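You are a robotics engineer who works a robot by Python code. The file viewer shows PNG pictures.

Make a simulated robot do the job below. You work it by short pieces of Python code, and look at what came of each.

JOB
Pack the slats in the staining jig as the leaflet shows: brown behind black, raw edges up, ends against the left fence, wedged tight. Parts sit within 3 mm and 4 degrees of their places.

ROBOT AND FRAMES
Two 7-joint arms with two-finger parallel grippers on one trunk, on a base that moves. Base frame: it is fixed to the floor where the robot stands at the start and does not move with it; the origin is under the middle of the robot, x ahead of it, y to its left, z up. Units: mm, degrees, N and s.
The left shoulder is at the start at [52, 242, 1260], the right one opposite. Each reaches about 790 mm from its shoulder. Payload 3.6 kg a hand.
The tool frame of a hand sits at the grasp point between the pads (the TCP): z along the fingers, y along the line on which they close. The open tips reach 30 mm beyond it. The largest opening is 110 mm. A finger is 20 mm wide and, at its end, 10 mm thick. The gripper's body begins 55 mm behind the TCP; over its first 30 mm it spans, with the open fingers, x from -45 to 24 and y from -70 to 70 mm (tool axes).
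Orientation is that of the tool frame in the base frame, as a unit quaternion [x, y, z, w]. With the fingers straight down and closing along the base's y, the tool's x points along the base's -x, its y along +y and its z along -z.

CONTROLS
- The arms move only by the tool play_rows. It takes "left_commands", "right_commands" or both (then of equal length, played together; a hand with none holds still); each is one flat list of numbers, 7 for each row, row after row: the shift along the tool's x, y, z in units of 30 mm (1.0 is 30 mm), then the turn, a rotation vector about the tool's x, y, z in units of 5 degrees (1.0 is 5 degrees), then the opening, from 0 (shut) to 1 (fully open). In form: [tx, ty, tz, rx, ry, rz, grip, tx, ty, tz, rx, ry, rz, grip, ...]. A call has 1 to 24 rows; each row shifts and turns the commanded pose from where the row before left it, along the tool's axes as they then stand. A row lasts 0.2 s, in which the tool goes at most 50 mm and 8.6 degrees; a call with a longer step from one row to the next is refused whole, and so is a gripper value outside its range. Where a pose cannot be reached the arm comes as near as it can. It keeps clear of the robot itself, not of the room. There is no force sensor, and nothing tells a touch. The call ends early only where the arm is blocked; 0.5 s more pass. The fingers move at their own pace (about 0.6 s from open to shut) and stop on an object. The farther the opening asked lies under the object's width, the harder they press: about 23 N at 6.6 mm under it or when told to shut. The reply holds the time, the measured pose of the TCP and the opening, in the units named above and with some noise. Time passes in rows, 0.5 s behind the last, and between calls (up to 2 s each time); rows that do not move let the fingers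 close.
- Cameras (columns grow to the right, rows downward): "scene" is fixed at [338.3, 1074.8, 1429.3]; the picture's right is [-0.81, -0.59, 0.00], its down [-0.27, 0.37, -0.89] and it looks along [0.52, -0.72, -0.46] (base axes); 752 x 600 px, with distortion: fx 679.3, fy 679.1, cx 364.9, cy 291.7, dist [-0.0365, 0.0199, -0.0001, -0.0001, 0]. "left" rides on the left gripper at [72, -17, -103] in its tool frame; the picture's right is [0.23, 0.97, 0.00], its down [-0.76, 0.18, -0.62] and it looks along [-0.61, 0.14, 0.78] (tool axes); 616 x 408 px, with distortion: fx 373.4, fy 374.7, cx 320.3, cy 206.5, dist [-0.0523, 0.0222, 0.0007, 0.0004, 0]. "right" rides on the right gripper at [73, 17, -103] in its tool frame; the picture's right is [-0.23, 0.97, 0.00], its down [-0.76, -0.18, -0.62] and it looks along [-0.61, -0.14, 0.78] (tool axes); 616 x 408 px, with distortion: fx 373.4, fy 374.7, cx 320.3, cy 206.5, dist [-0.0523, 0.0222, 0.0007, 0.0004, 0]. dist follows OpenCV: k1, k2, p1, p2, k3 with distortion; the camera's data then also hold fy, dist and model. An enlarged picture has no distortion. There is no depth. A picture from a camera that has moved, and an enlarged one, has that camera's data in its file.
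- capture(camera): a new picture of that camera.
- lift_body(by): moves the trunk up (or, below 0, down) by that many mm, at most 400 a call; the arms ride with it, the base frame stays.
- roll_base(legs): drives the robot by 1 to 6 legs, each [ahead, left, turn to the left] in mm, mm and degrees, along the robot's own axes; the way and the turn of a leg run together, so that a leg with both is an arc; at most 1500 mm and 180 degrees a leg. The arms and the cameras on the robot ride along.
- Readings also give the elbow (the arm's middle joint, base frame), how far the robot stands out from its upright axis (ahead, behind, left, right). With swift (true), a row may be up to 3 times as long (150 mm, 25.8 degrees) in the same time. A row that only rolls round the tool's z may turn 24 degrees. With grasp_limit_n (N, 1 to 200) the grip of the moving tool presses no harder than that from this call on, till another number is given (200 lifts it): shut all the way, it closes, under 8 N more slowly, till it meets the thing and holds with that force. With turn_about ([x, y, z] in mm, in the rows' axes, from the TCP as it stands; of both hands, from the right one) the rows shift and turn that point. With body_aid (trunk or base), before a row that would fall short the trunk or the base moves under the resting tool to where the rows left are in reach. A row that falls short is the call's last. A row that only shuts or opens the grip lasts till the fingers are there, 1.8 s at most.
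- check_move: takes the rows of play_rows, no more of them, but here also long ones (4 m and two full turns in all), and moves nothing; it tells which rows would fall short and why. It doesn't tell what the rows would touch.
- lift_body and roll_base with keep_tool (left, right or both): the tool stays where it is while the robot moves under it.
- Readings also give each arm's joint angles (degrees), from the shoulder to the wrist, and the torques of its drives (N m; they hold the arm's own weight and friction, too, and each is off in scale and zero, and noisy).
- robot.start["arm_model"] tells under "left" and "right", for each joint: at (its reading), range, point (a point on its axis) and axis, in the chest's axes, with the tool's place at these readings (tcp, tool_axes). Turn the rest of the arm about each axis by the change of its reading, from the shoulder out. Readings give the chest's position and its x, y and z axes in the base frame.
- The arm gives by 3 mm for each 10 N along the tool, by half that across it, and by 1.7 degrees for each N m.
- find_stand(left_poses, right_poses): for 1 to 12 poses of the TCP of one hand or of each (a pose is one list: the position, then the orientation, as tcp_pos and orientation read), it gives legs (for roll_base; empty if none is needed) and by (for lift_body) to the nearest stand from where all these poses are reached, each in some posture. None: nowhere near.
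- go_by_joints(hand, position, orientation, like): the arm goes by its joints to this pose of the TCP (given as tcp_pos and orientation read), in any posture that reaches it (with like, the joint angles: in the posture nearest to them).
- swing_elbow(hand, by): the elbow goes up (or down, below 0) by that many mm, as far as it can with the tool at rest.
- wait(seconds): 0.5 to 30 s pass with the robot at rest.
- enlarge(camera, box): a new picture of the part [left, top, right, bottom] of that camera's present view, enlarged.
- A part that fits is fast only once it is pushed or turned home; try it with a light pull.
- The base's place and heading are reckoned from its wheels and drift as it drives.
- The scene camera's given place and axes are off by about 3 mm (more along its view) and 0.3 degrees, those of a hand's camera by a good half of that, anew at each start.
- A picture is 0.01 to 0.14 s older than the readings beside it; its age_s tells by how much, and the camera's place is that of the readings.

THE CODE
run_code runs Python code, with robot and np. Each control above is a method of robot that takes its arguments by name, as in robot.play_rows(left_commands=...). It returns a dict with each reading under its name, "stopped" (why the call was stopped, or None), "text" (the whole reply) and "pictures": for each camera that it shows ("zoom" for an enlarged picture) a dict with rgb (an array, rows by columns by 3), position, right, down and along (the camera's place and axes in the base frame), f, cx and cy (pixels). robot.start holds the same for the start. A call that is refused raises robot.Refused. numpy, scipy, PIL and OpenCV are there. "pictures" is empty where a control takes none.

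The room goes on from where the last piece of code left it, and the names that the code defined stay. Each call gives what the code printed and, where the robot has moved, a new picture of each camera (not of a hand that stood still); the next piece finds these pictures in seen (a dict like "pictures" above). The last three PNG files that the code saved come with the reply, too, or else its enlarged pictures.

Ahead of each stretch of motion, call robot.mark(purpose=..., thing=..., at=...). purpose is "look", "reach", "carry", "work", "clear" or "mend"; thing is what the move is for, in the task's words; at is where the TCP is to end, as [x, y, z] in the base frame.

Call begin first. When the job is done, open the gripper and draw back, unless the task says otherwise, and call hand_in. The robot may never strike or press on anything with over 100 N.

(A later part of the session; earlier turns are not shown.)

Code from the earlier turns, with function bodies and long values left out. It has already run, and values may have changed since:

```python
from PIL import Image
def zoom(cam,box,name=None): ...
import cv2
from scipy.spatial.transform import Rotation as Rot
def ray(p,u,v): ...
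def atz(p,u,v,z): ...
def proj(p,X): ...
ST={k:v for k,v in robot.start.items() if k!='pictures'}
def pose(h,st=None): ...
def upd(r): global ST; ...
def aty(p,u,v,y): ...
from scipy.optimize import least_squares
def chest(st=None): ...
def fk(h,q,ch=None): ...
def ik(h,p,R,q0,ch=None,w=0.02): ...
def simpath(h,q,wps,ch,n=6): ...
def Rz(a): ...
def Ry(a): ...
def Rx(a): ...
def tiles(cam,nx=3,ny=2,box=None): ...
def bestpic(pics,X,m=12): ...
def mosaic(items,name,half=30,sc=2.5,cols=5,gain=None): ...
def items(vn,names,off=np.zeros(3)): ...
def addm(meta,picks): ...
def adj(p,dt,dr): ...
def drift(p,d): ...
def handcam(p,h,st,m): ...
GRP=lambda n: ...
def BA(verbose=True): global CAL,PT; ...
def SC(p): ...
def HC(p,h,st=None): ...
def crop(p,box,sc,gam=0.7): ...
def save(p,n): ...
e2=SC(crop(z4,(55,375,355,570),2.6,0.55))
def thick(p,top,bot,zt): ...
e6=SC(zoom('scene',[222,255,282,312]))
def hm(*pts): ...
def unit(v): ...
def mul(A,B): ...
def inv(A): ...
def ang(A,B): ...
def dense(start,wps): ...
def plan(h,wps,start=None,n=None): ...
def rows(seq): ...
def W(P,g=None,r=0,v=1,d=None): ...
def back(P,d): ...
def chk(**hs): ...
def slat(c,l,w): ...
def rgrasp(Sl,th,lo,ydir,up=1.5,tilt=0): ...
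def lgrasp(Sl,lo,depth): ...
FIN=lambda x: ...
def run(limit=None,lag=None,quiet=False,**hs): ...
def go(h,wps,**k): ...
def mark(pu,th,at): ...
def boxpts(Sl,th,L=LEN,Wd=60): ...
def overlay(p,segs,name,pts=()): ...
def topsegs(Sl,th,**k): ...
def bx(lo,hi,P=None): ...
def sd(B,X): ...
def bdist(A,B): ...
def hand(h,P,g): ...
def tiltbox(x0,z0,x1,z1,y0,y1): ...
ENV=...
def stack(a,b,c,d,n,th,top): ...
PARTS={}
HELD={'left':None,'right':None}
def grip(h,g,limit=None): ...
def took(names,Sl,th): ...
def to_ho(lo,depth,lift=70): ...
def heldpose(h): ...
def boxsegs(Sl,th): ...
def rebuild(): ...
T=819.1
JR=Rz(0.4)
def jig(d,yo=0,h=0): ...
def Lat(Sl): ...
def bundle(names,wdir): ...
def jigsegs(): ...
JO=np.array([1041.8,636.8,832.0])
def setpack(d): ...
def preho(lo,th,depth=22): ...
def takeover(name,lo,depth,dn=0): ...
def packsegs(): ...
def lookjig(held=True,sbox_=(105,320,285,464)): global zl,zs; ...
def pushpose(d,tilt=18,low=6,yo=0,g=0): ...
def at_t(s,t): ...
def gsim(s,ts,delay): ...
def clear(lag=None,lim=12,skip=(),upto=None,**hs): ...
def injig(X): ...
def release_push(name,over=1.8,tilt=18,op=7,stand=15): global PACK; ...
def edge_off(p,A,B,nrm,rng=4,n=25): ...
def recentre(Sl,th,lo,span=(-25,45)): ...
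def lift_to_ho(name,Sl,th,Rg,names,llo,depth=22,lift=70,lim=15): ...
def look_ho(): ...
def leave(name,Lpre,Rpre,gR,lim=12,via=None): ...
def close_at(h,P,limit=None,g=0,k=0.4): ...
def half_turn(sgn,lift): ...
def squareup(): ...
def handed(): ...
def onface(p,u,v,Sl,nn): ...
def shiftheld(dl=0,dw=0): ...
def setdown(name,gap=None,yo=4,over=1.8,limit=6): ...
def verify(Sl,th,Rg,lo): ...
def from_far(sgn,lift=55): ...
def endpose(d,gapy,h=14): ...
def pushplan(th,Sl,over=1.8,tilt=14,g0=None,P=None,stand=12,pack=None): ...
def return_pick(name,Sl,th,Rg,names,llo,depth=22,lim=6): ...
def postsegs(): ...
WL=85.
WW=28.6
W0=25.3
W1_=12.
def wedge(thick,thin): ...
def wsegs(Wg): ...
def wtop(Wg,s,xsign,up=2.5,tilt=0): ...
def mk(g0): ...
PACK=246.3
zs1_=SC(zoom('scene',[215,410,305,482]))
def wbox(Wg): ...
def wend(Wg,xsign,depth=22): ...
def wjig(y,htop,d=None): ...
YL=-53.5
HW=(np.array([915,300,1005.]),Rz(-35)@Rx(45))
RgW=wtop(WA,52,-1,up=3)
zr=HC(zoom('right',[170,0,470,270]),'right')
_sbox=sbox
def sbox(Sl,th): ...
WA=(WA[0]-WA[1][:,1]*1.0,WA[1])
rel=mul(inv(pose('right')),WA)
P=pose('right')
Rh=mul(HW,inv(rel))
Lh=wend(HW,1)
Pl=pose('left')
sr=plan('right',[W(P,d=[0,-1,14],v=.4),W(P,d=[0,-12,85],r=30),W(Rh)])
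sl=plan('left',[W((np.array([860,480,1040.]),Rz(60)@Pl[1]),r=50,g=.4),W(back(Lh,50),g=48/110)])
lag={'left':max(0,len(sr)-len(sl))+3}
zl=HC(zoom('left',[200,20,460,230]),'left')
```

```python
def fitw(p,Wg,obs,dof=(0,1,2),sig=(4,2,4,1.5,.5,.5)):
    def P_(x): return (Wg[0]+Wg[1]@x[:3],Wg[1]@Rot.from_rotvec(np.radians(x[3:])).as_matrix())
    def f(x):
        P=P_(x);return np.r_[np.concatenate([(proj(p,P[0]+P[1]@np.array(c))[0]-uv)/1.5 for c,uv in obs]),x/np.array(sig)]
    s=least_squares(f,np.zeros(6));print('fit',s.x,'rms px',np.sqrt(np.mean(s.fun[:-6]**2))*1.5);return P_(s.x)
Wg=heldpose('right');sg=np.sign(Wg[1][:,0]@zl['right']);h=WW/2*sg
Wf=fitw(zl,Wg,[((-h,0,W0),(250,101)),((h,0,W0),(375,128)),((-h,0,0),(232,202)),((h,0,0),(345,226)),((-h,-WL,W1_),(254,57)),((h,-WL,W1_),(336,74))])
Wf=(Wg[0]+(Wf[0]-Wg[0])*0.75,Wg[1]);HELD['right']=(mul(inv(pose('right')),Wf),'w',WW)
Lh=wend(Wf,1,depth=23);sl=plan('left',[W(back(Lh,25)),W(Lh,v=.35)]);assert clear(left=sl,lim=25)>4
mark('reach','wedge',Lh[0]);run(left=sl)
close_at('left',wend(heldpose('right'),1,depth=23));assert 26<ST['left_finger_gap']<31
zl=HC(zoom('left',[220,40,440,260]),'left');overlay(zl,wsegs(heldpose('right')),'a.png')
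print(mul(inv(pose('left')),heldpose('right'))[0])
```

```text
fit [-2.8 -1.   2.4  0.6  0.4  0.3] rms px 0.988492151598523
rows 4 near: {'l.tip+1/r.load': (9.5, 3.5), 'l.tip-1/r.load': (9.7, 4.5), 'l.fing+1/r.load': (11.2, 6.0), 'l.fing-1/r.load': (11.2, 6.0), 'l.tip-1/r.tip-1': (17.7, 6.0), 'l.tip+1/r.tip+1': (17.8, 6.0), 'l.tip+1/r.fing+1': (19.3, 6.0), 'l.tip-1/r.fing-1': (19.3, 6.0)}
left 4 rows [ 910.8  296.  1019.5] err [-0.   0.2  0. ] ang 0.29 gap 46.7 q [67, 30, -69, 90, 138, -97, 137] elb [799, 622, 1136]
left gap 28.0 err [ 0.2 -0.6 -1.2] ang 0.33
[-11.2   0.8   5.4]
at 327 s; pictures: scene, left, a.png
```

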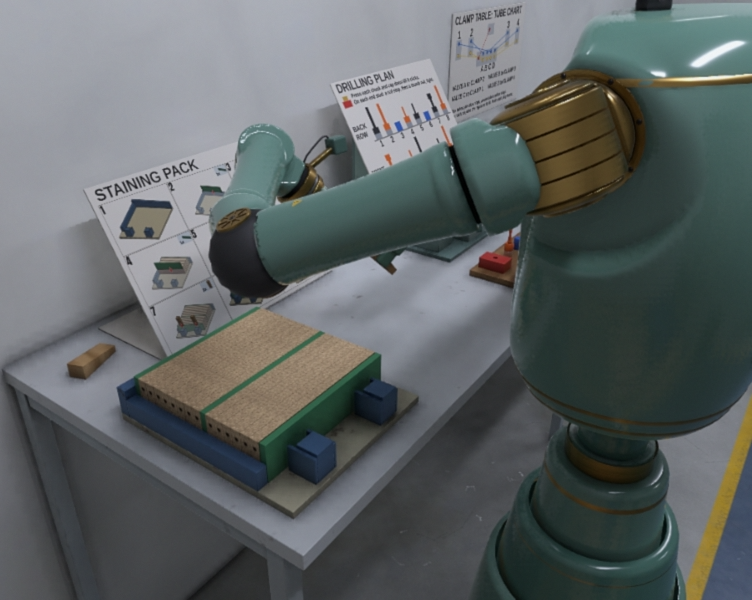

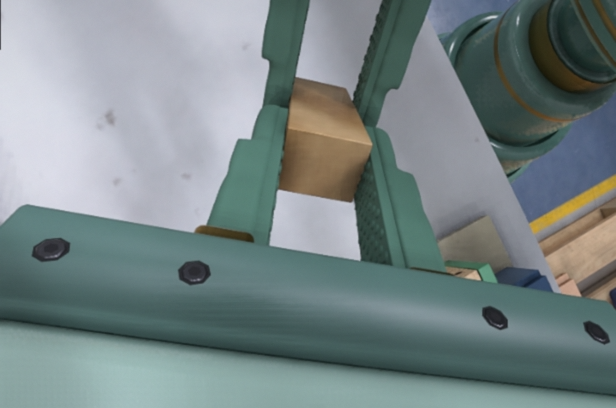

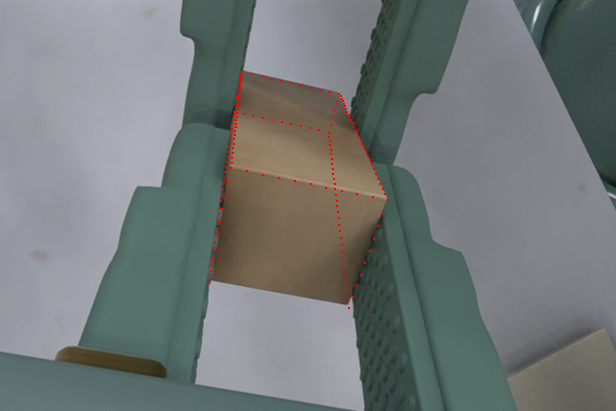

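```python
def whanded(frm,to):
    rel=mul(inv(pose(to)),heldpose(frm));rel[0][1]=0
    Rt=rel[1];a=np.array([0,np.sign(Rt[1,0]),0.]);w=unit(Rt[:,1]*[1,0,1]);HELD[to]=((rel[0],np.stack([a,w,np.cross(a,w)],1)),'w',WW);HELD[frm]=None
whanded('right','left')
def Hat(h,Wg): return mul(Wg,inv(HELD[h][0]))
Lpre=Hat('left',wjig(YL,157,PACK+3.5))
def mk(g0):
    Pr=pose('right');Pl=pose('left')
    return plan('right',[W(back(Pr,45),r=22),W(Pr,d=[-10,-110,35])],start=Pr+(g0,)),plan('left',[W(back(Pl,35),r=25),W(Lpre,d=[25,-70,25],r=50),W(Lpre)])
sr,sl=mk(.42);lag={'left':3};assert clear(right=sr,left=sl,lag=lag,lim=25)>4
mark('carry','wedge',Lpre[0]);grip('right',.42);sr,sl=mk(.42);run(right=sr,left=sl,lag=lag)
def slotsegs(y):
    f=lambda x,yy,z:JO+JR@np.array([x,y+yy,z])
    return [(f(-252,k*15.7,40.3),f(-264,k*15.7,40.3)) for k in(1,-1)]+[(f(-264,-15.7,44.2),f(-264,15.7,44.2)),(f(-PACK,-40,59.7),f(-PACK,40,59.7))]+[(f(-264,k*15.7,44.2),f(-296,k*15.7,44.2)) for k in(1,-1)]
zl=HC(zoom('left',[255,20,405,130]),'left');overlay(zl,wsegs(heldpose('left'))+slotsegs(YL),'a.png');save(zl,'b.png')
zs=SC(zoom('scene',[255,375,375,490]));overlay(zs,wsegs(heldpose('left'))+slotsegs(YL),'c.png')
```

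```text
rows 15 near: {'l.load/r.tip+1': (5.3, 2.5), 'l.load/r.fing+1': (8.4, 0.0), 'l.load/r.tip-1': (10.2, 0.0), 'l.load/r.fing-1': (11.1, 0.0), 'l.load/pack': (12.7, 17.0), 'l.tip-1/r.tip-1': (15.6, 0.0), 'l.tip+1/r.tip+1': (15.7, 0.0), 'l.tip-1/r.fing-1': (17.7, 0.0), 'l.tip+1/r.fing+1': (17.9, 0.0)}
right gap 46.2 [881.7 249.7 992.7]
right 15 rows [ 869.   140.1 1028.1] err [-2.7  0.4  0.4] ang 0.10 gap 46.2 q [75, 60, -92, 138, 58, -52, 50] elb [713, -248, 1196]
left 15 rows [782.7 583.  993.5] err [ 1.5  1.5 -1. ] ang 0.43 gap 28.0 q [50, 84, -62, 138, 105, -99, 86] elb [591, 796, 1226]
at 331 s; pictures: scene, right, left, a.png, b.png, c.png
```

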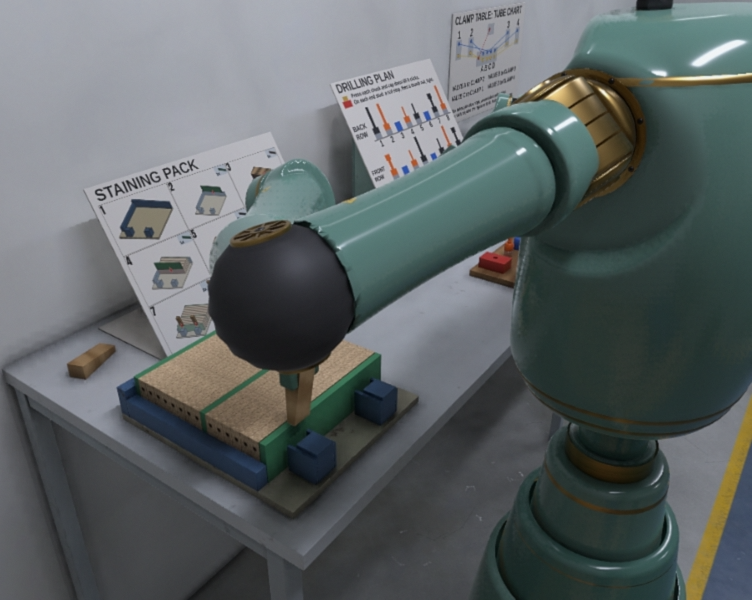

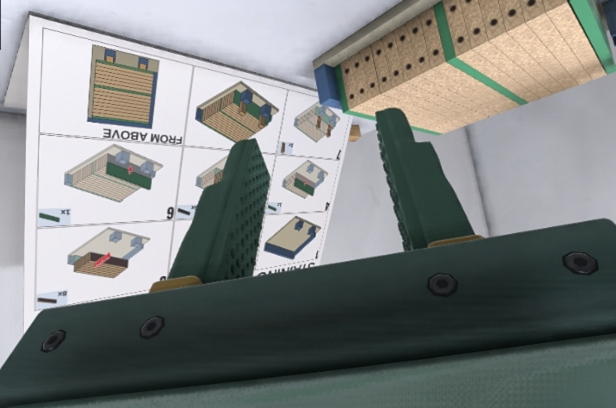

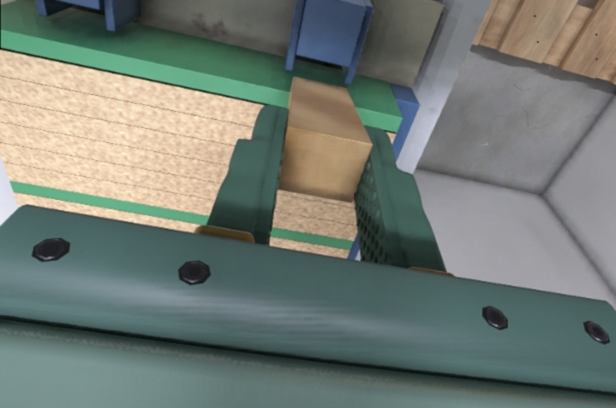

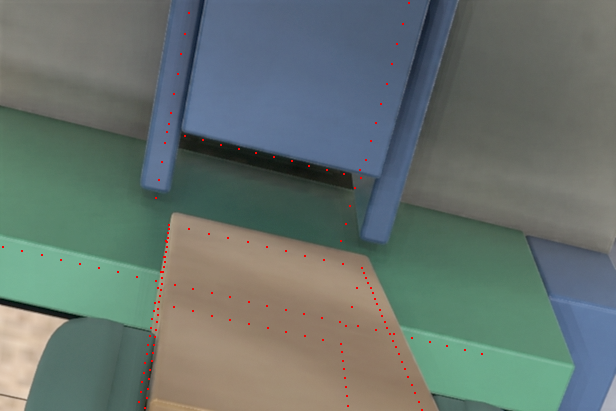

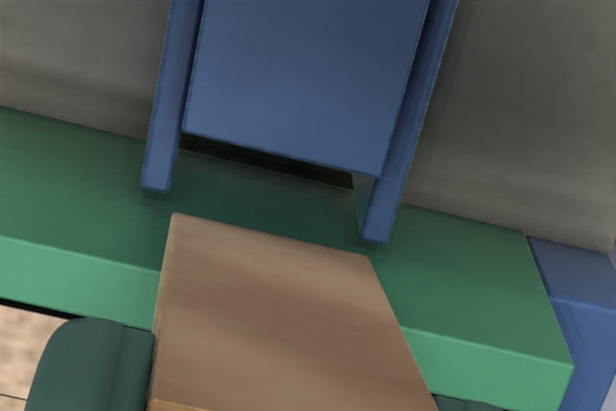

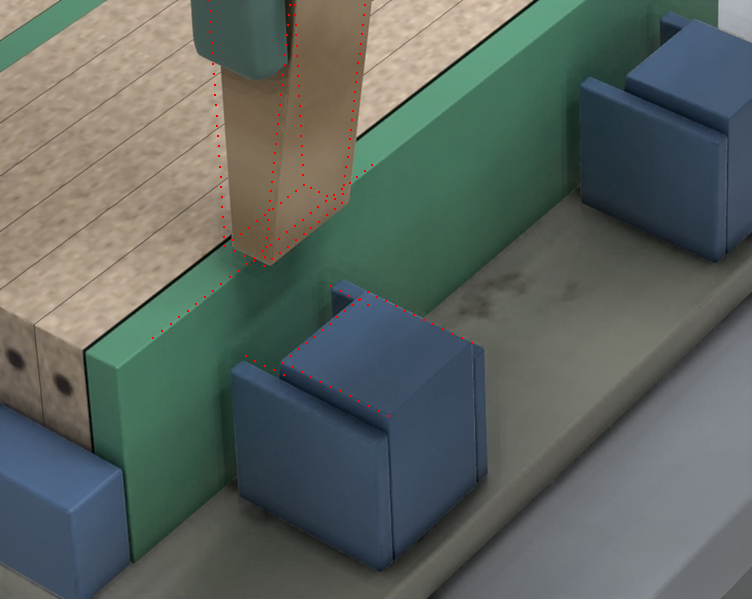

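```python
Wg=heldpose('left');zt_=(Wg[0]-Wg[1][:,1]*WL)[2];print('tip z',zt_)
tp=[injig(atz(zl,u,v,zt_)) for u,v in[(173,213),(369,256)]];print('wedge tip',tp,np.mean(tp,0))
ck=[injig(atz(zl,u,v,872.3)) for u,v in[(170,192),(361,239),(140,187),(388,243)]];print('cheeks',ck,np.mean(ck,0))
bd=[injig(atz(zl,u,v,876.2)) for u,v in[(183,131),(381,177)]];print('body',bd,np.mean(bd,0))
print('board top front',[injig(atz(zl,u,v,891.7)) for u,v in[(50,247),(500,349)]])
print('model tip',injig(Wg[0]+Wg[1]@[0,-WL,W1_]),np.degrees(Rot.from_matrix(Wg[1]@wjig(0,0)[1].T).as_rotvec()))
for uv in[(271,265),(232,246),(349,204)]: print(injig(atz(zs,*uv,zt_)))
```

```text
tip z 903.122725491669
wedge tip [array([-261.4,  -66.3,   71.1]), array([-261.7,  -37.4,   71.1])] [-261.6  -51.9   71.1]
cheeks [array([-253.6,  -67.1,   40.3]), array([-253.1,  -34.6,   40.3]), array([-253.3,  -72. ,   40.3]), array([-253.5,  -30. ,   40.3])] [-253.4  -50.9   40.3]
body [array([-264.7,  -66.8,   44.2]), array([-264.9,  -34.8,   44.2])] [-264.8  -50.8   44.2]
board top front [array([-247.9,  -83.5,   59.7]), array([-247.7,  -11. ,   59.7])]
model tip [-259.7  -52.2   71. ] [-0.1 -0.4  0.1]
[-260.9  -39.    71.1]
[-248.9  -39.    71.1]
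[-261.2  -67.1   71.1]
at 331 s; pictures: none, as the robot has not moved
```

```python
P=pose('left');Rin=Hat('left',wjig(YL,100))[1];Rin=P[1]@Rot.from_rotvec(Rot.from_matrix(P[1].T@Rin).as_rotvec()*0.5).as_matrix()
A1=(P[0]+[-0.2,0.5,-41],Rin);mark('carry','wedge',A1[0]+[2.4,0,-22])
go('left',[W(A1,v=.2)])
assert np.linalg.norm(pose('left')[0]-A1[0])<3.5
A2=(A1[0]+[2.4,0,-22],Rin)
run(left=plan('left',[W(A2,v=.12)],start=A1+(0,)))
print('tip h',injig(heldpose('left')[0])[2]-WL,ST['left_joint torques'])
zl=HC(zoom('left',[235,30,425,170]),'left');overlay(zl,wsegs(heldpose('left')),'a.png')
zs=SC(zoom('scene',[255,385,365,490]));overlay(zs,wsegs(heldpose('left')),'c.png')
```

```text
left 5 rows [781.  581.5 954.4] err [-1.5 -2.   1.9] ang 0.32 gap 28.0 q [45, 81, -65, 136, 96, -94, 84] elb [598, 796, 1211]
left 5 rows [783.8 582.1 933.6] err [-1.1 -1.4  3.1] ang 0.24 gap 28.0 q [43, 79, -66, 133, 92, -92, 82] elb [604, 792, 1200]
tip h 11.153433750085583 [2.97, 8.88, 3.57, 2.24, 0.66, -0.13, -0.04]
at 334 s; pictures: scene, left, a.png, c.png
```

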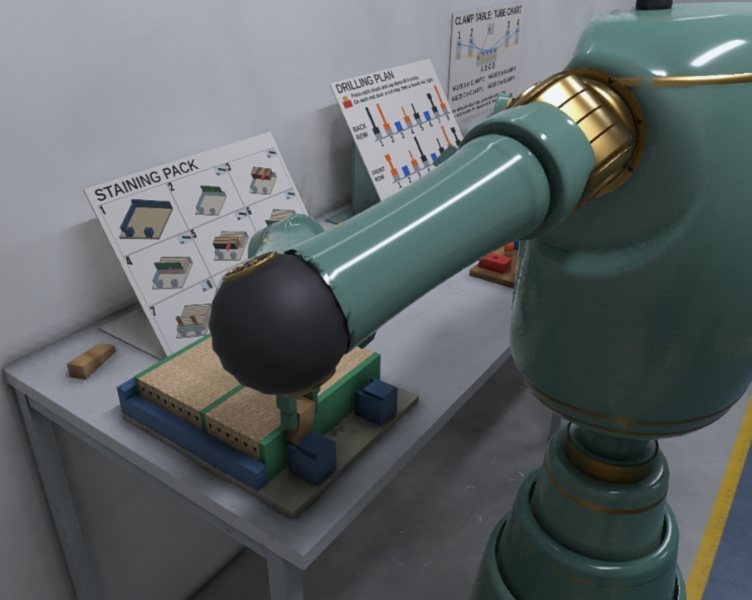

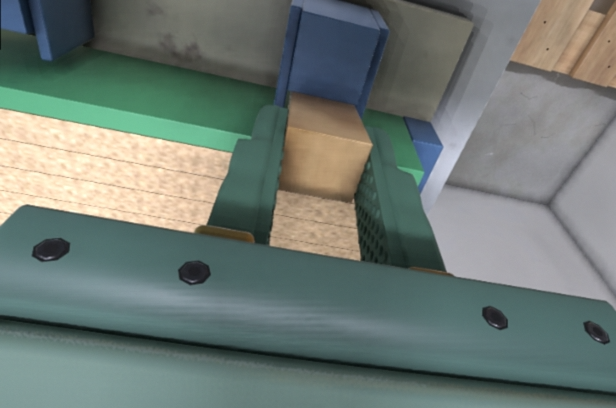

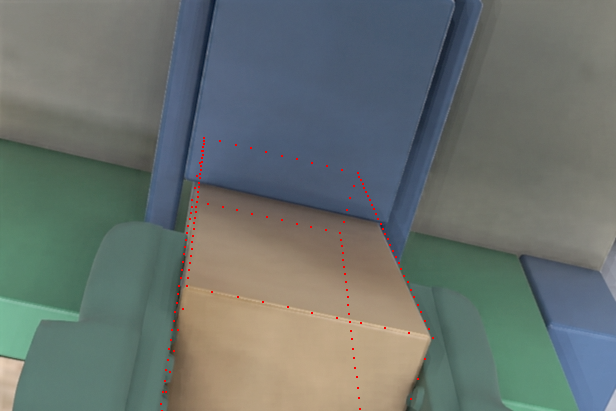

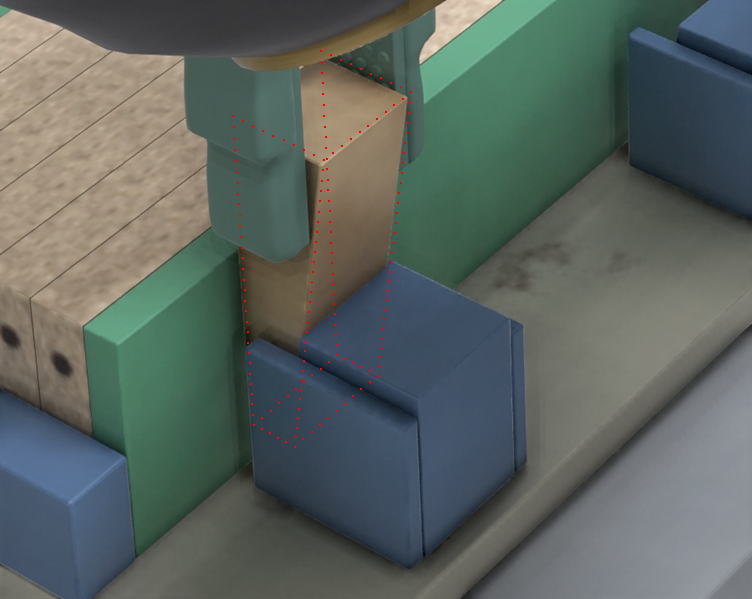

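```python
def tcpforce(h,tau0):
    q=np.array(ST[h+'_joint angles']);J=np.zeros((3,7))
    for i in range(7):
        d=np.zeros(7);d[i]=.05;J[:,i]=(fk(h,q+d)[0]-fk(h,q-d)[0])/np.radians(.1)/1000
    return np.linalg.lstsq(J.T,np.array(ST[h+'_joint torques'])-tau0,rcond=None)[0]
tau0=np.array(ST['left_joint torques']);z0=pose('left')[0][2]
A3=(A2[0]+[0.6,0.5,-8],Rin);mark('work','wedge',A3[0]+[0,0,8])
run(left=plan('left',[W(A3,v=.05)],start=A2+(0,)))
print('tip h if no slip',injig(heldpose('left')[0])[2]-WL,'force change',tcpforce('left',tau0))
zl=HC(zoom('left',[235,30,425,170]),'left');overlay(zl,wsegs(heldpose('left')),'a.png')
zs=SC(zoom('scene',[255,385,365,490]));overlay(zs,wsegs(heldpose('left')),'c.png')
```

```text
left 4 rows [784.5 581.7 927.9] err [-1.  -2.3  5.4] ang 0.11 gap 28.0 q [43, 79, -66, 132, 91, -91, 82] elb [598, 793, 1199]
tip h if no slip 5.475684677219078 force change [-2.1  1.8 -5.7]
at 335 s; pictures: scene, left, a.png, c.png
```

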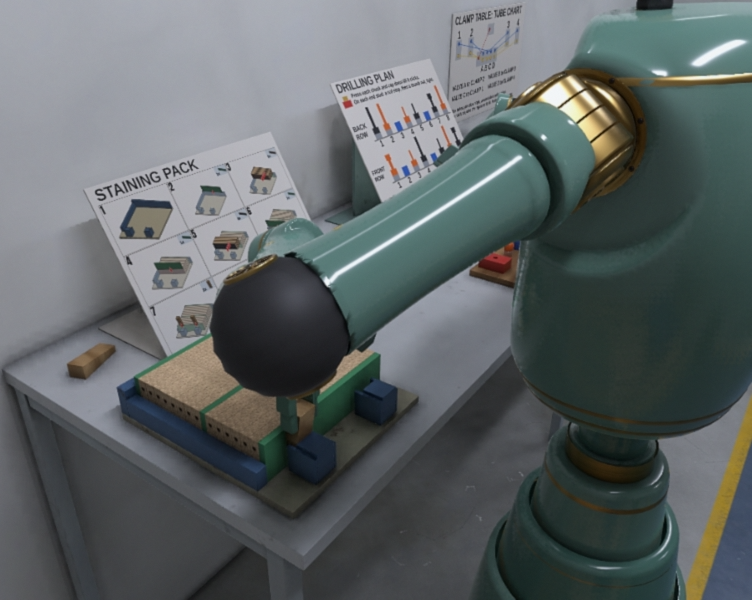

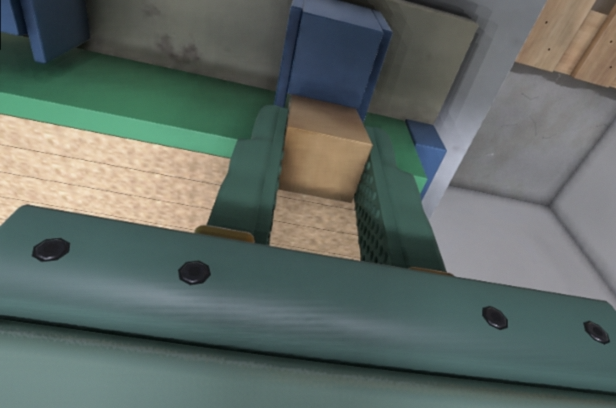

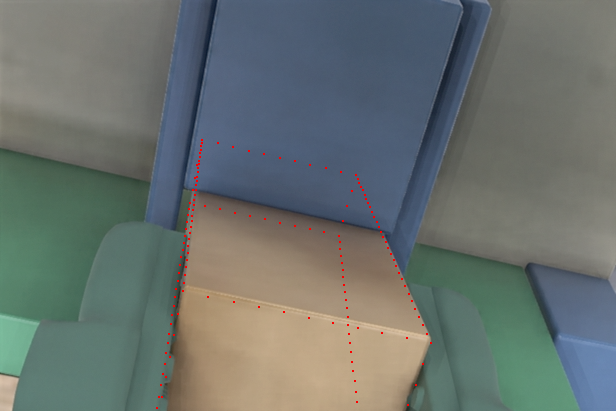

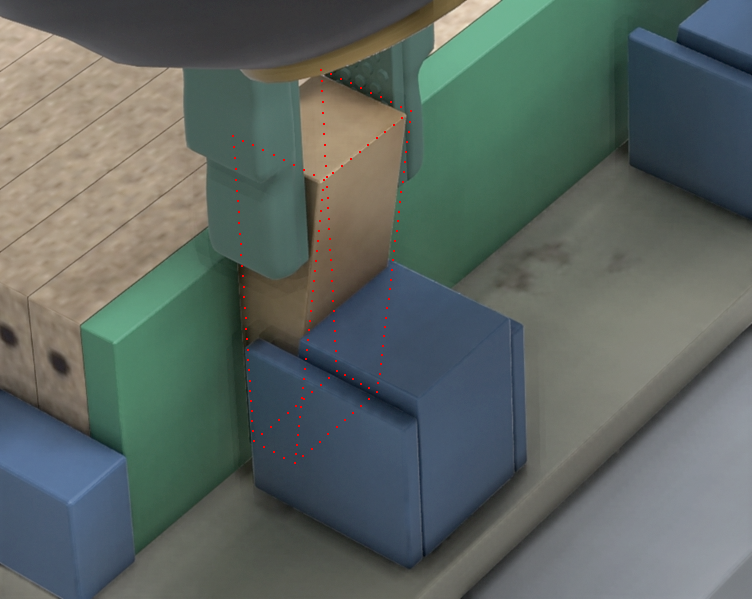

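```python
A4=(A3[0]+[0.3,0,-6],Rin);mark('work','wedge',pose('left')[0]+[0,0,-1])
run(left=plan('left',[W(A4,v=.04)],start=A3+(0,)))
print('tip h if no slip',injig(heldpose('left')[0])[2]-WL,'force change',tcpforce('left',tau0))
zl=HC(zoom('left',[235,30,425,170]),'left');overlay(zl,wsegs(heldpose('left')),'a.png')
zs=SC(zoom('scene',[255,385,365,490]));overlay(zs,wsegs(heldpose('left')),'c.png')
zs2=SC(zoom('scene',[110,345,310,505]));overlay(zs2,packsegs(),'b.png')
```

```text
left 4 rows [784.9 582.4 922.9] err [-0.9 -1.6  6.4] ang 0.14 gap 28.0 q [42, 78, -66, 132, 90, -90, 81] elb [601, 794, 1200]
tip h if no slip 0.49803510349647695 force change [ -0.4  -0.5 -12.8]
at 336 s; pictures: scene, left, a.png, c.png, b.png
```

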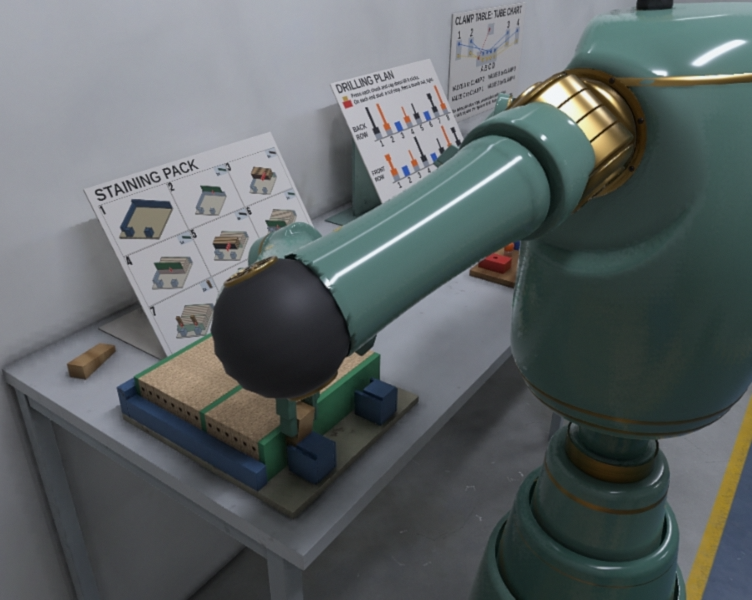

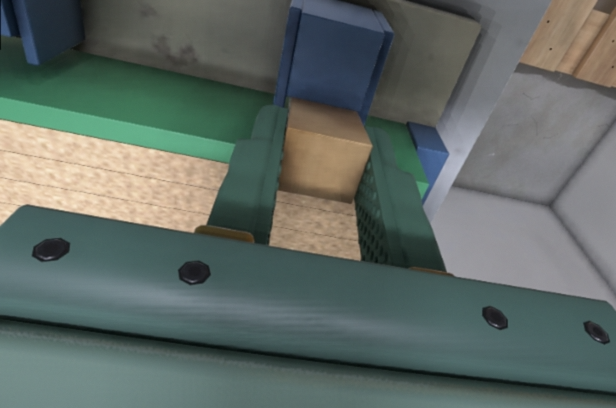

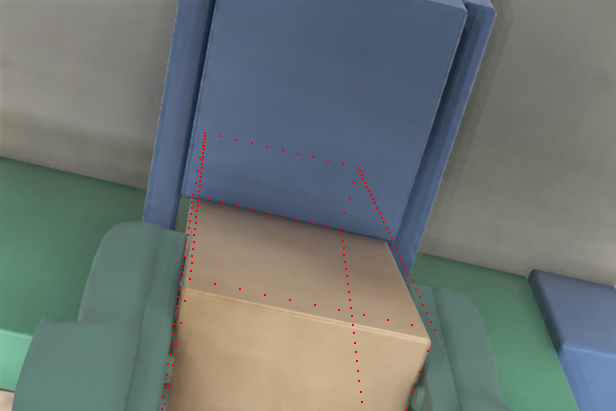

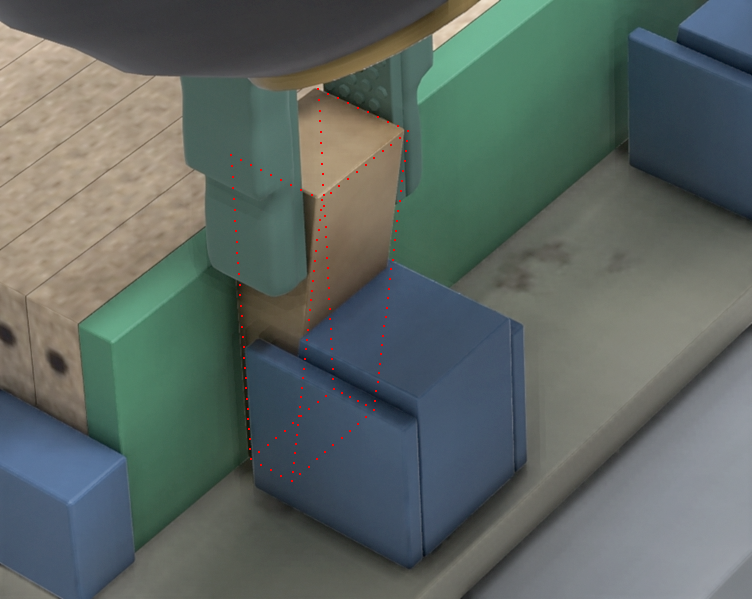

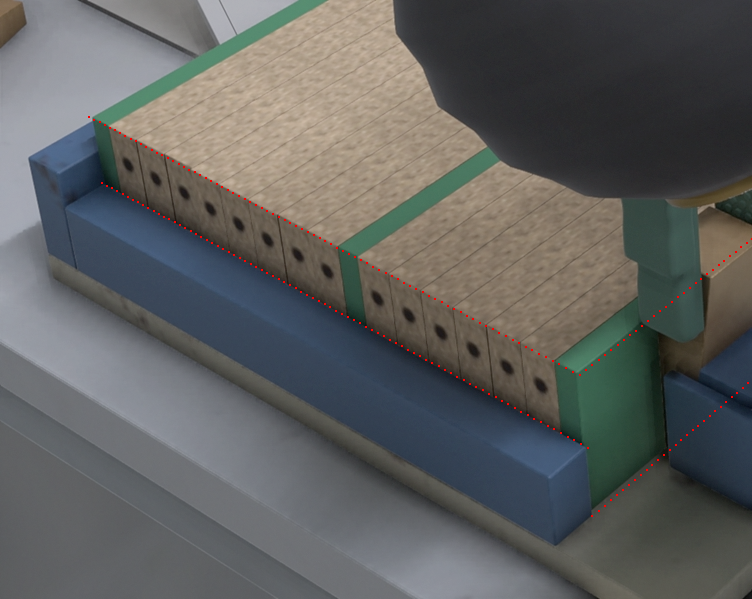

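```python
zq=HC(zoom('right',[190,65,290,145]),'right')
# rectify on the leaflet's plane
A0=np.array([1134,511,T]);B0=np.array([1155,69,T]);C0=np.array([1281,512,1080.])
eu=unit(B0-A0);nl=unit(np.cross(eu,C0-A0));ev=np.cross(nl,eu)
def onleaf(p,u,v):
    o,d=ray(p,u,v);X=o+d*((A0-o)@nl)/(d@nl);return np.array([(X-A0)@eu,(X-A0)@ev])
c=onleaf(zq,308,205);print(c)
sc=6.;uu,vv=np.meshgrid(c[0]+(np.arange(780)-390)/sc,c[1]-(np.arange(620)-310)/sc)
uv=proj(zq,A0+uu.reshape(-1,1)*eu+vv.reshape(-1,1)*ev).astype(np.float32)
im=cv2.remap(zq['rgb'],uv[:,0].reshape(620,780),uv[:,1].reshape(620,780),cv2.INTER_CUBIC)
Image.fromarray((255*(im/255.)**0.6).astype(np.uint8)).save('a.png')
uv=proj(e6,A0+uu.reshape(-1,1)*eu+vv.reshape(-1,1)*ev).astype(np.float32)
im=cv2.remap(e6['rgb'],uv[:,0].reshape(620,780),uv[:,1].reshape(620,780),cv2.INTER_CUBIC)
Image.fromarray((255*(im/255.)**0.6).astype(np.uint8)).save('b.png')
```

```text
[181.7  27.3]
at 336 s; pictures: a.png, b.png
```

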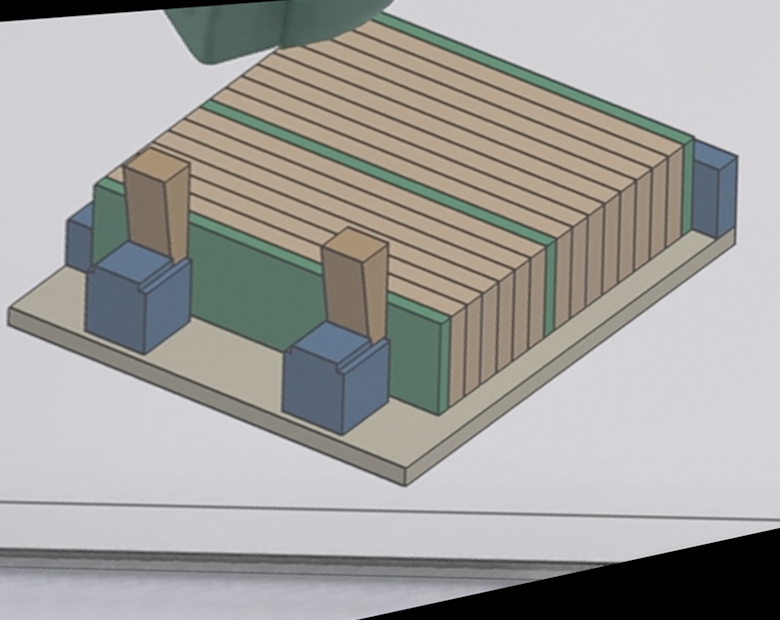

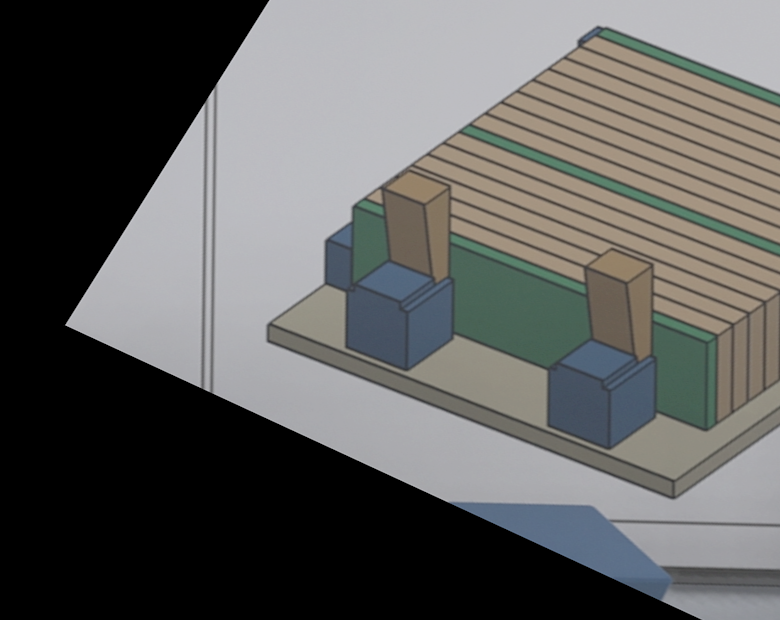

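```python
def rect(p,c,sc,Wd,Ht,name):
    uu,vv=np.meshgrid(c[0]+(np.arange(Wd)-Wd/2)/sc,c[1]-(np.arange(Ht)-Ht/2)/sc)
    uv=proj(p,A0+uu.reshape(-1,1)*eu+vv.reshape(-1,1)*ev).astype(np.float32)
    im=cv2.remap(p['rgb'],uv[:,0].reshape(Ht,Wd),uv[:,1].reshape(Ht,Wd),cv2.INTER_CUBIC)
    Image.fromarray((255*(im/255.)**0.6).astype(np.uint8)).save(name)
rect(zq,c+[(380-390)/6,-(325-310)/6],18,600,680,'a.png')
rect(zq,c+[(150-390)/6,-(245-310)/6],18,600,680,'b.png')
def holes(p):
    g=cv2.GaussianBlur(p['rgb'].astype(float).mean(2),(0,0),1);out=[]
    ds=[10+15.4*(i+.5) for i in range(8)]+[143.2+15.4*(i+.5) for i in range(6)]
    for d in ds:
        u,v=proj(p,JO+JR@[-d,-0.7,44.5])[0]
        for it in range(4):
            r=int(0.0042*p['f']);x0,y0=int(round(u))-r,int(round(v))-r;pt=g[y0:y0+2*r+1,x0:x0+2*r+1]
            w=np.clip(np.percentile(pt,70)*0.8-pt,0,None);yy,xx=np.mgrid[:2*r+1,:2*r+1];u=x0+(w*xx).sum()/w.sum();v=y0+(w*yy).sum()/w.sum()
        out.append(-injig(atz(p,u,v,JO[2]+44.5))[0])
    return np.array(out)
with np.printoptions(precision=2):
    hp=holes(zs2);print('pressed',hp,'pitch',np.diff(hp))
```

```text
pressed [ 16.57  31.91  47.26  62.6   77.98  93.3  108.63 123.97 149.23 164.58 179.91 195.23 210.56 225.9 ] pitch [15.34 15.35 15.34 15.38 15.33 15.32 15.34 25.26 15.36 15.33 15.32 15.33 15.34]
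at 336 s; pictures: a.png, b.png
```

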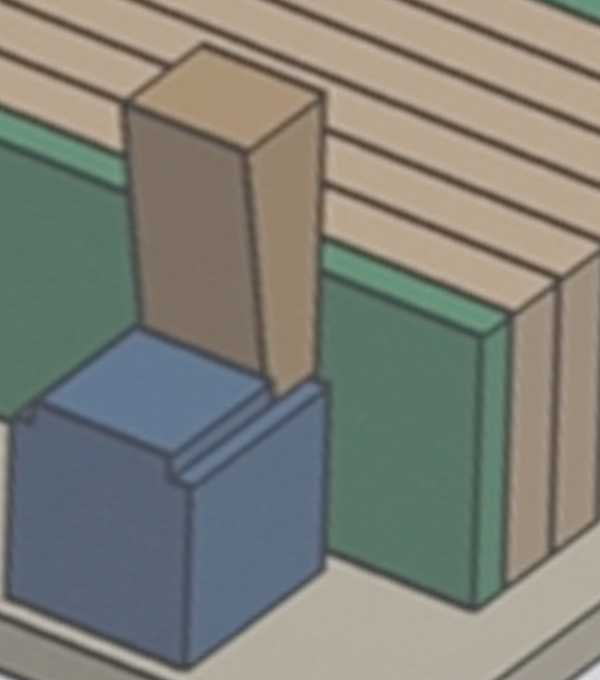

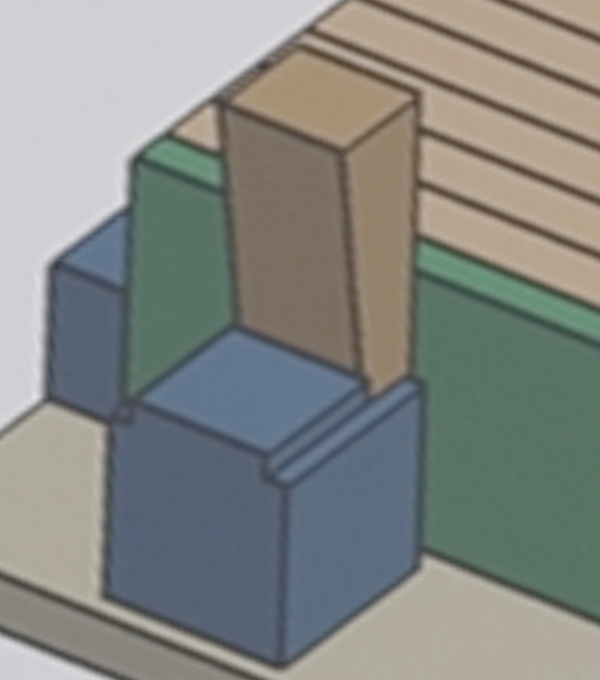

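```python
def holes(p,idx=range(14)):
    g=cv2.GaussianBlur(p['rgb'].astype(float).mean(2),(0,0),1);out=[]
    ds=[9+15.4*(i+.5) for i in range(8)]+[142.2+15.4*(i+.5) for i in range(6)]
    for k in idx:
        u,v=proj(p,JO+JR@[-ds[k],-0.7,44.5])[0]
        try:
            for it in range(4):
                r=int(0.0042*p['f']);x0,y0=int(round(u))-r,int(round(v))-r;assert x0>=0 and y0>=0;pt=g[y0:y0+2*r+1,x0:x0+2*r+1]
                w=np.clip(np.percentile(pt,70)*0.8-pt,0,None);yy,xx=np.mgrid[:2*r+1,:2*r+1];u=x0+(w*xx).sum()/w.sum();v=y0+(w*yy).sum()/w.sum()
            out.append(injig(atz(p,u,v,JO[2]+44.5))[:2]*[-1,1])
        except Exception: out.append([np.nan]*2)
    return np.array(out).T
with np.printoptions(precision=2):
    a=holes(zs1_,range(9,14));print('before',a,np.diff(a[0]))
    a=holes(zs2,range(9,14));print('pressed',a)
    for nm,p,pts in(('K1 stack',e2,[(89,81),(91,158),(94,237)]),('K1 stack',e2,[(231,131),(232,209),(234,288)])):
        X0=atz(p,*pts[0],857.8);print(nm,[aty(p,*uv,X0[1])[2].round(2) for uv in pts])
```

```text
before [[165.65 181.07 196.52 211.95 227.4 ]
 [ -1.33  -1.33  -1.31  -1.6   -1.57]] [15.42 15.45 15.43 15.45]
pressed [[164.58 179.91 195.23 210.56 225.9 ]
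 [ -1.38  -1.38  -1.36  -1.61  -1.55]]
K1 stack [np.float64(857.8), np.float64(842.34), np.float64(826.36)]
K1 stack [np.float64(857.8), np.float64(842.27), np.float64(826.42)]
at 336 s; pictures: none, as the robot has not moved
```

```python
def wtop_h(p,uv,y=None):
    "height of the wedge's near-left top corner, from a scene picture"
    o,d=ray(p,*uv);n=JR[:,1];s=((JO+JR@[0,y,0]-o)@n)/(d@n);return injig(o+s*d)
print('corner',wtop_h(zs,(318,196),YL+14.3),'board top',wtop_h(zs,(114,342),-1.0))
def state(tag):
    global zs,zs2
    zs2=SC(zoom('scene',[110,345,310,505]));zs=SC(zoom('scene',[255,385,365,490]));H=holes(zs2)[0]
    with np.printoptions(precision=2): print(tag,'z',pose('left')[0],'top h',round(injig(heldpose('left')[0])[2],1),'F',tcpforce('left',tau0),'first,last',H[[0,7,8,13]],'pitch',np.diff(H)[[0,1,2,3,4,5,6,8,9,10,11,12]].mean().round(3))
state('pressed')
A5=(A4[0]+[-0.3,0,8.5],Rin);mark('work','wedge',pose('left')[0])
run(left=plan('left',[W(A5,v=.06)],start=A4+(0,)));state('light pull')
overlay(zs,wsegs(heldpose('left')),'c.png')
```

```text
corner [-269.6  -39.2   85. ] board top [-244.6   -1.    59.7]
pressed z [784.9 582.4 922.9] top h 85.5 F [ -0.45  -0.52 -12.82] first,last [ 16.57 123.98 149.23 225.9 ] pitch 15.34
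left 4 rows [785.  582.5 922.8] err [-0.5 -1.5 -2.2] ang 0.11 gap 28.1 q [42, 79, -66, 132, 90, -90, 82] elb [605, 792, 1199]
light pull z [785.  582.5 922.8] top h 85.4 F [-4.3   2.55 12.75] first,last [ 16.55 123.92 149.18 225.81] pitch 15.334
at 337 s; pictures: scene, c.png
```

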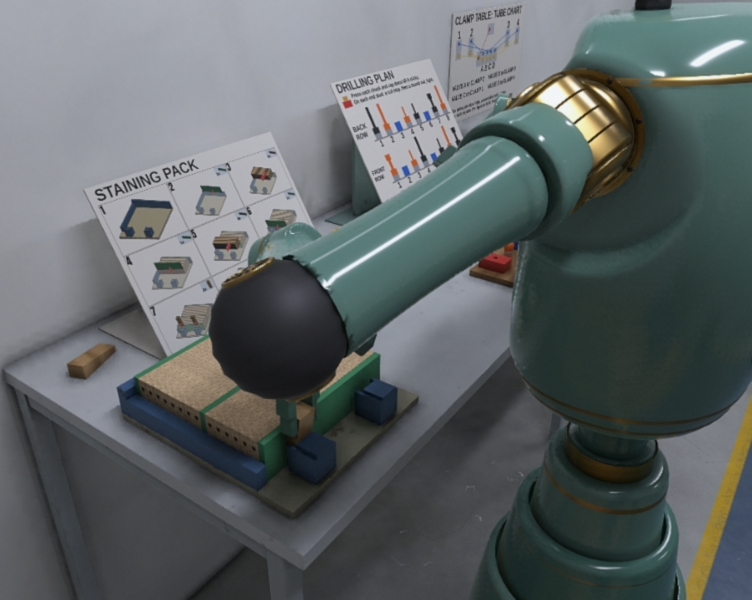

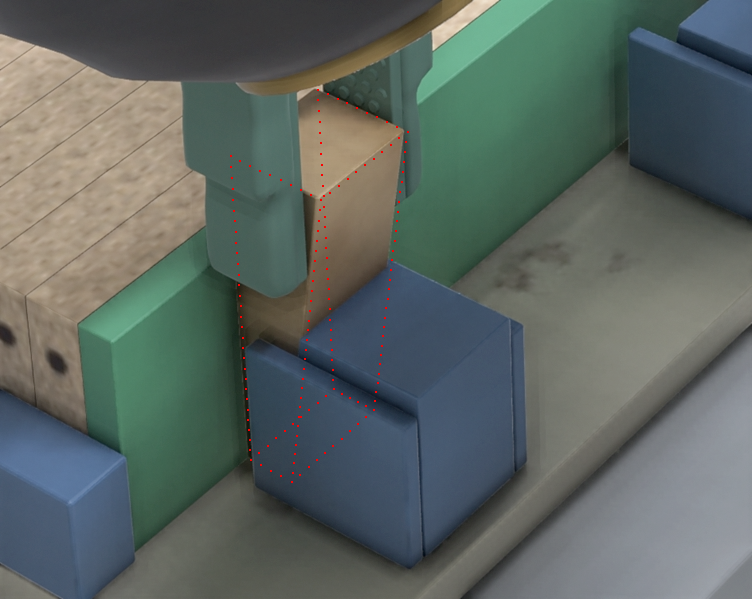

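```python
import inspect
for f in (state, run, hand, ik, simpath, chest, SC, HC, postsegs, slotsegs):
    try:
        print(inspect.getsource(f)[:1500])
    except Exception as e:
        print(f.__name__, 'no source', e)
print(ENV.keys(), PARTS.keys())
r=robot.capture(camera='scene');Image.fromarray(r['pictures']['scene']['rgb']).save('sc.png')
r=robot.capture(camera='left');Image.fromarray(r['pictures']['left']['rgb']).save('l.png')
```

```text
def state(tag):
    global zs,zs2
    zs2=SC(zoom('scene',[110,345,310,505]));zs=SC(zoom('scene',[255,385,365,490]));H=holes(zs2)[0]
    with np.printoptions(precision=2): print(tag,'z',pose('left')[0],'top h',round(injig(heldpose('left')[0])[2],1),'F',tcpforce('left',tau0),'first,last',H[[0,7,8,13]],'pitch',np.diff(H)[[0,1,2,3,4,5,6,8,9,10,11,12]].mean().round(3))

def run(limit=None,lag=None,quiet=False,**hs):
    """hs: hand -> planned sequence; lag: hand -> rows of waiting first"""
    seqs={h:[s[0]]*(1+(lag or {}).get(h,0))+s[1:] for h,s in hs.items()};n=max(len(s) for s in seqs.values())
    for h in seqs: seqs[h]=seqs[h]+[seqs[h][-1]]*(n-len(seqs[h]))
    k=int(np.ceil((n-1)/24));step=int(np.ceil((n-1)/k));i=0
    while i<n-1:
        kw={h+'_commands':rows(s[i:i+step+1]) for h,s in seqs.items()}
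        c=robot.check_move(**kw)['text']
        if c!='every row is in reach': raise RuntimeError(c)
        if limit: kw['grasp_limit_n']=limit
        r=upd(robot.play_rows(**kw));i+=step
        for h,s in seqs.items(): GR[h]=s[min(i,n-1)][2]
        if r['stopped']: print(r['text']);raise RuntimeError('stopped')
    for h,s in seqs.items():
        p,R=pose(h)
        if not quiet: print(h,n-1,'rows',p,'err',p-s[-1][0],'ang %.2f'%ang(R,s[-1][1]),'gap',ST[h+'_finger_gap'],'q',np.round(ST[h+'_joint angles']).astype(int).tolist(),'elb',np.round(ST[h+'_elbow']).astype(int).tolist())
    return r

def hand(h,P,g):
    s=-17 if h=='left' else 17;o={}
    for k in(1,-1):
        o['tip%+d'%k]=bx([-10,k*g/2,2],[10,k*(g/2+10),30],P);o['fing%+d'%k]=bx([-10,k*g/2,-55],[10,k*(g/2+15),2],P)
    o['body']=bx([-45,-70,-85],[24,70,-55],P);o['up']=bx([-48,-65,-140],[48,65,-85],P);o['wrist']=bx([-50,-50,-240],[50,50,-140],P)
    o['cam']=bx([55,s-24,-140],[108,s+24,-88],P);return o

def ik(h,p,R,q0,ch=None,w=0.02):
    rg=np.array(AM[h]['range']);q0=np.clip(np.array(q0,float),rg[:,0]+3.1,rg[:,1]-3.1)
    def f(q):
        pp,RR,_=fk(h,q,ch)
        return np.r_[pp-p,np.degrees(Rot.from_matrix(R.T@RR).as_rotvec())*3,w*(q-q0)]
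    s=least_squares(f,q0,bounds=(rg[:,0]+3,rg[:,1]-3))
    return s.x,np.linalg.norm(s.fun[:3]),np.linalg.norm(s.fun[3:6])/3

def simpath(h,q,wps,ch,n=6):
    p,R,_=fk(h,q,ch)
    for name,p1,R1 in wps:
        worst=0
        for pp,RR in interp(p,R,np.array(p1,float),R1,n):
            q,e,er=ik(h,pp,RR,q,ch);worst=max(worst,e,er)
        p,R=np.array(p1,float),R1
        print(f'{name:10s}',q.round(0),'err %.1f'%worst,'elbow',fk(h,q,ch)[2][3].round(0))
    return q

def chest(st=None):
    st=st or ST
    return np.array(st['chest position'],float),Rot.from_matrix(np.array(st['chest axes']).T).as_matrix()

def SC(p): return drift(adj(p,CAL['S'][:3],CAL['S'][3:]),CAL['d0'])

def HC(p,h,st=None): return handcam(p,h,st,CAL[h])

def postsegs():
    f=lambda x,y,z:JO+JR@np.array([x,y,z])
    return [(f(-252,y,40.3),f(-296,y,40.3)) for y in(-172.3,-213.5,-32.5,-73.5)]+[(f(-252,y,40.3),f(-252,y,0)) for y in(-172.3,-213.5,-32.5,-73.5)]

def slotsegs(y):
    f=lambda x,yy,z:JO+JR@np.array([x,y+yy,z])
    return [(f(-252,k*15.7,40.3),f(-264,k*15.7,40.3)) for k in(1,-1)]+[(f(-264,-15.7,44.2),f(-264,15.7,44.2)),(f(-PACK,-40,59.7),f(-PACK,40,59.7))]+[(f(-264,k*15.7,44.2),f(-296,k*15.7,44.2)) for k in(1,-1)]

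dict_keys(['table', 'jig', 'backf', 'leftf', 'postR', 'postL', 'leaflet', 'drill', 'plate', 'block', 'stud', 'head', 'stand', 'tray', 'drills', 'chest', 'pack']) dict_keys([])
at 337 s; pictures: sc.png, l.png
```

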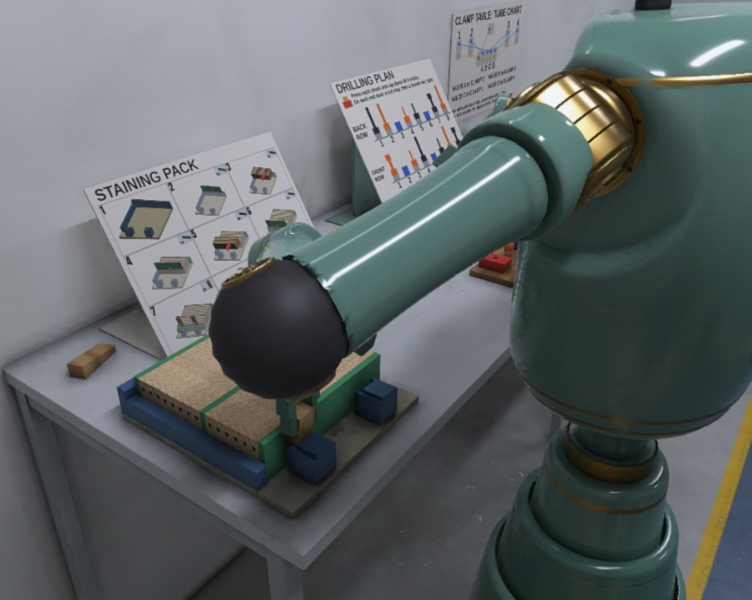

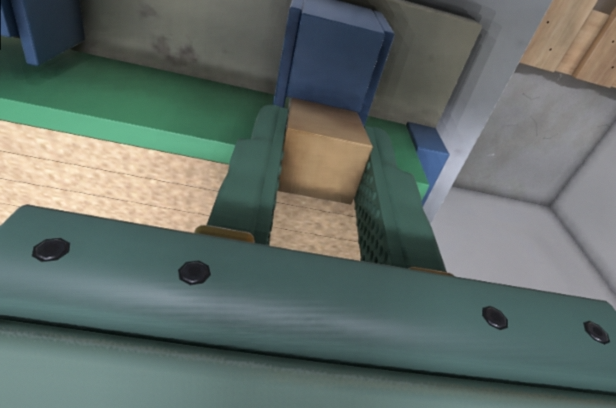

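```python
upd(robot.wait(seconds=3))
state('now')
Image.fromarray(zs['rgb']).save('a.png');Image.fromarray(zs2['rgb']).save('b.png')
print({k:v for k,v in ST.items() if 'left' in k or 'time' in k})
```

```text
now z [785.1 581.9 924.7] top h 87.3 F [-2.73  2.    8.8 ] first,last [ 16.55 123.92 149.2  225.87] pitch 15.337
{'left_tcp_pos': [785.1, 581.9, 924.7], 'left_orientation': [-0.003, 1.0, 0.0, 0.001], 'left_finger_gap': 28.1, 'left_joint angles': [42.1, 78.7, -66.1, 132.1, 90.1, -90.3, 81.6], 'left_joint torques': [4.49, 10.49, 4.46, 3.02, 1.09, -0.51, 0.04], 'left_elbow': [603.3, 793.8, 1194.1], 'trunk travel left (down, up)': [-375.0, 388.0], "left joints allow a turn about the tool's z of": [250.0, -90.0], 'stopped in row 7 (left hand)': 'the arm was blocked; the commanded pose is now the measured one'}
at 340 s; pictures: scene, a.png, b.png
```

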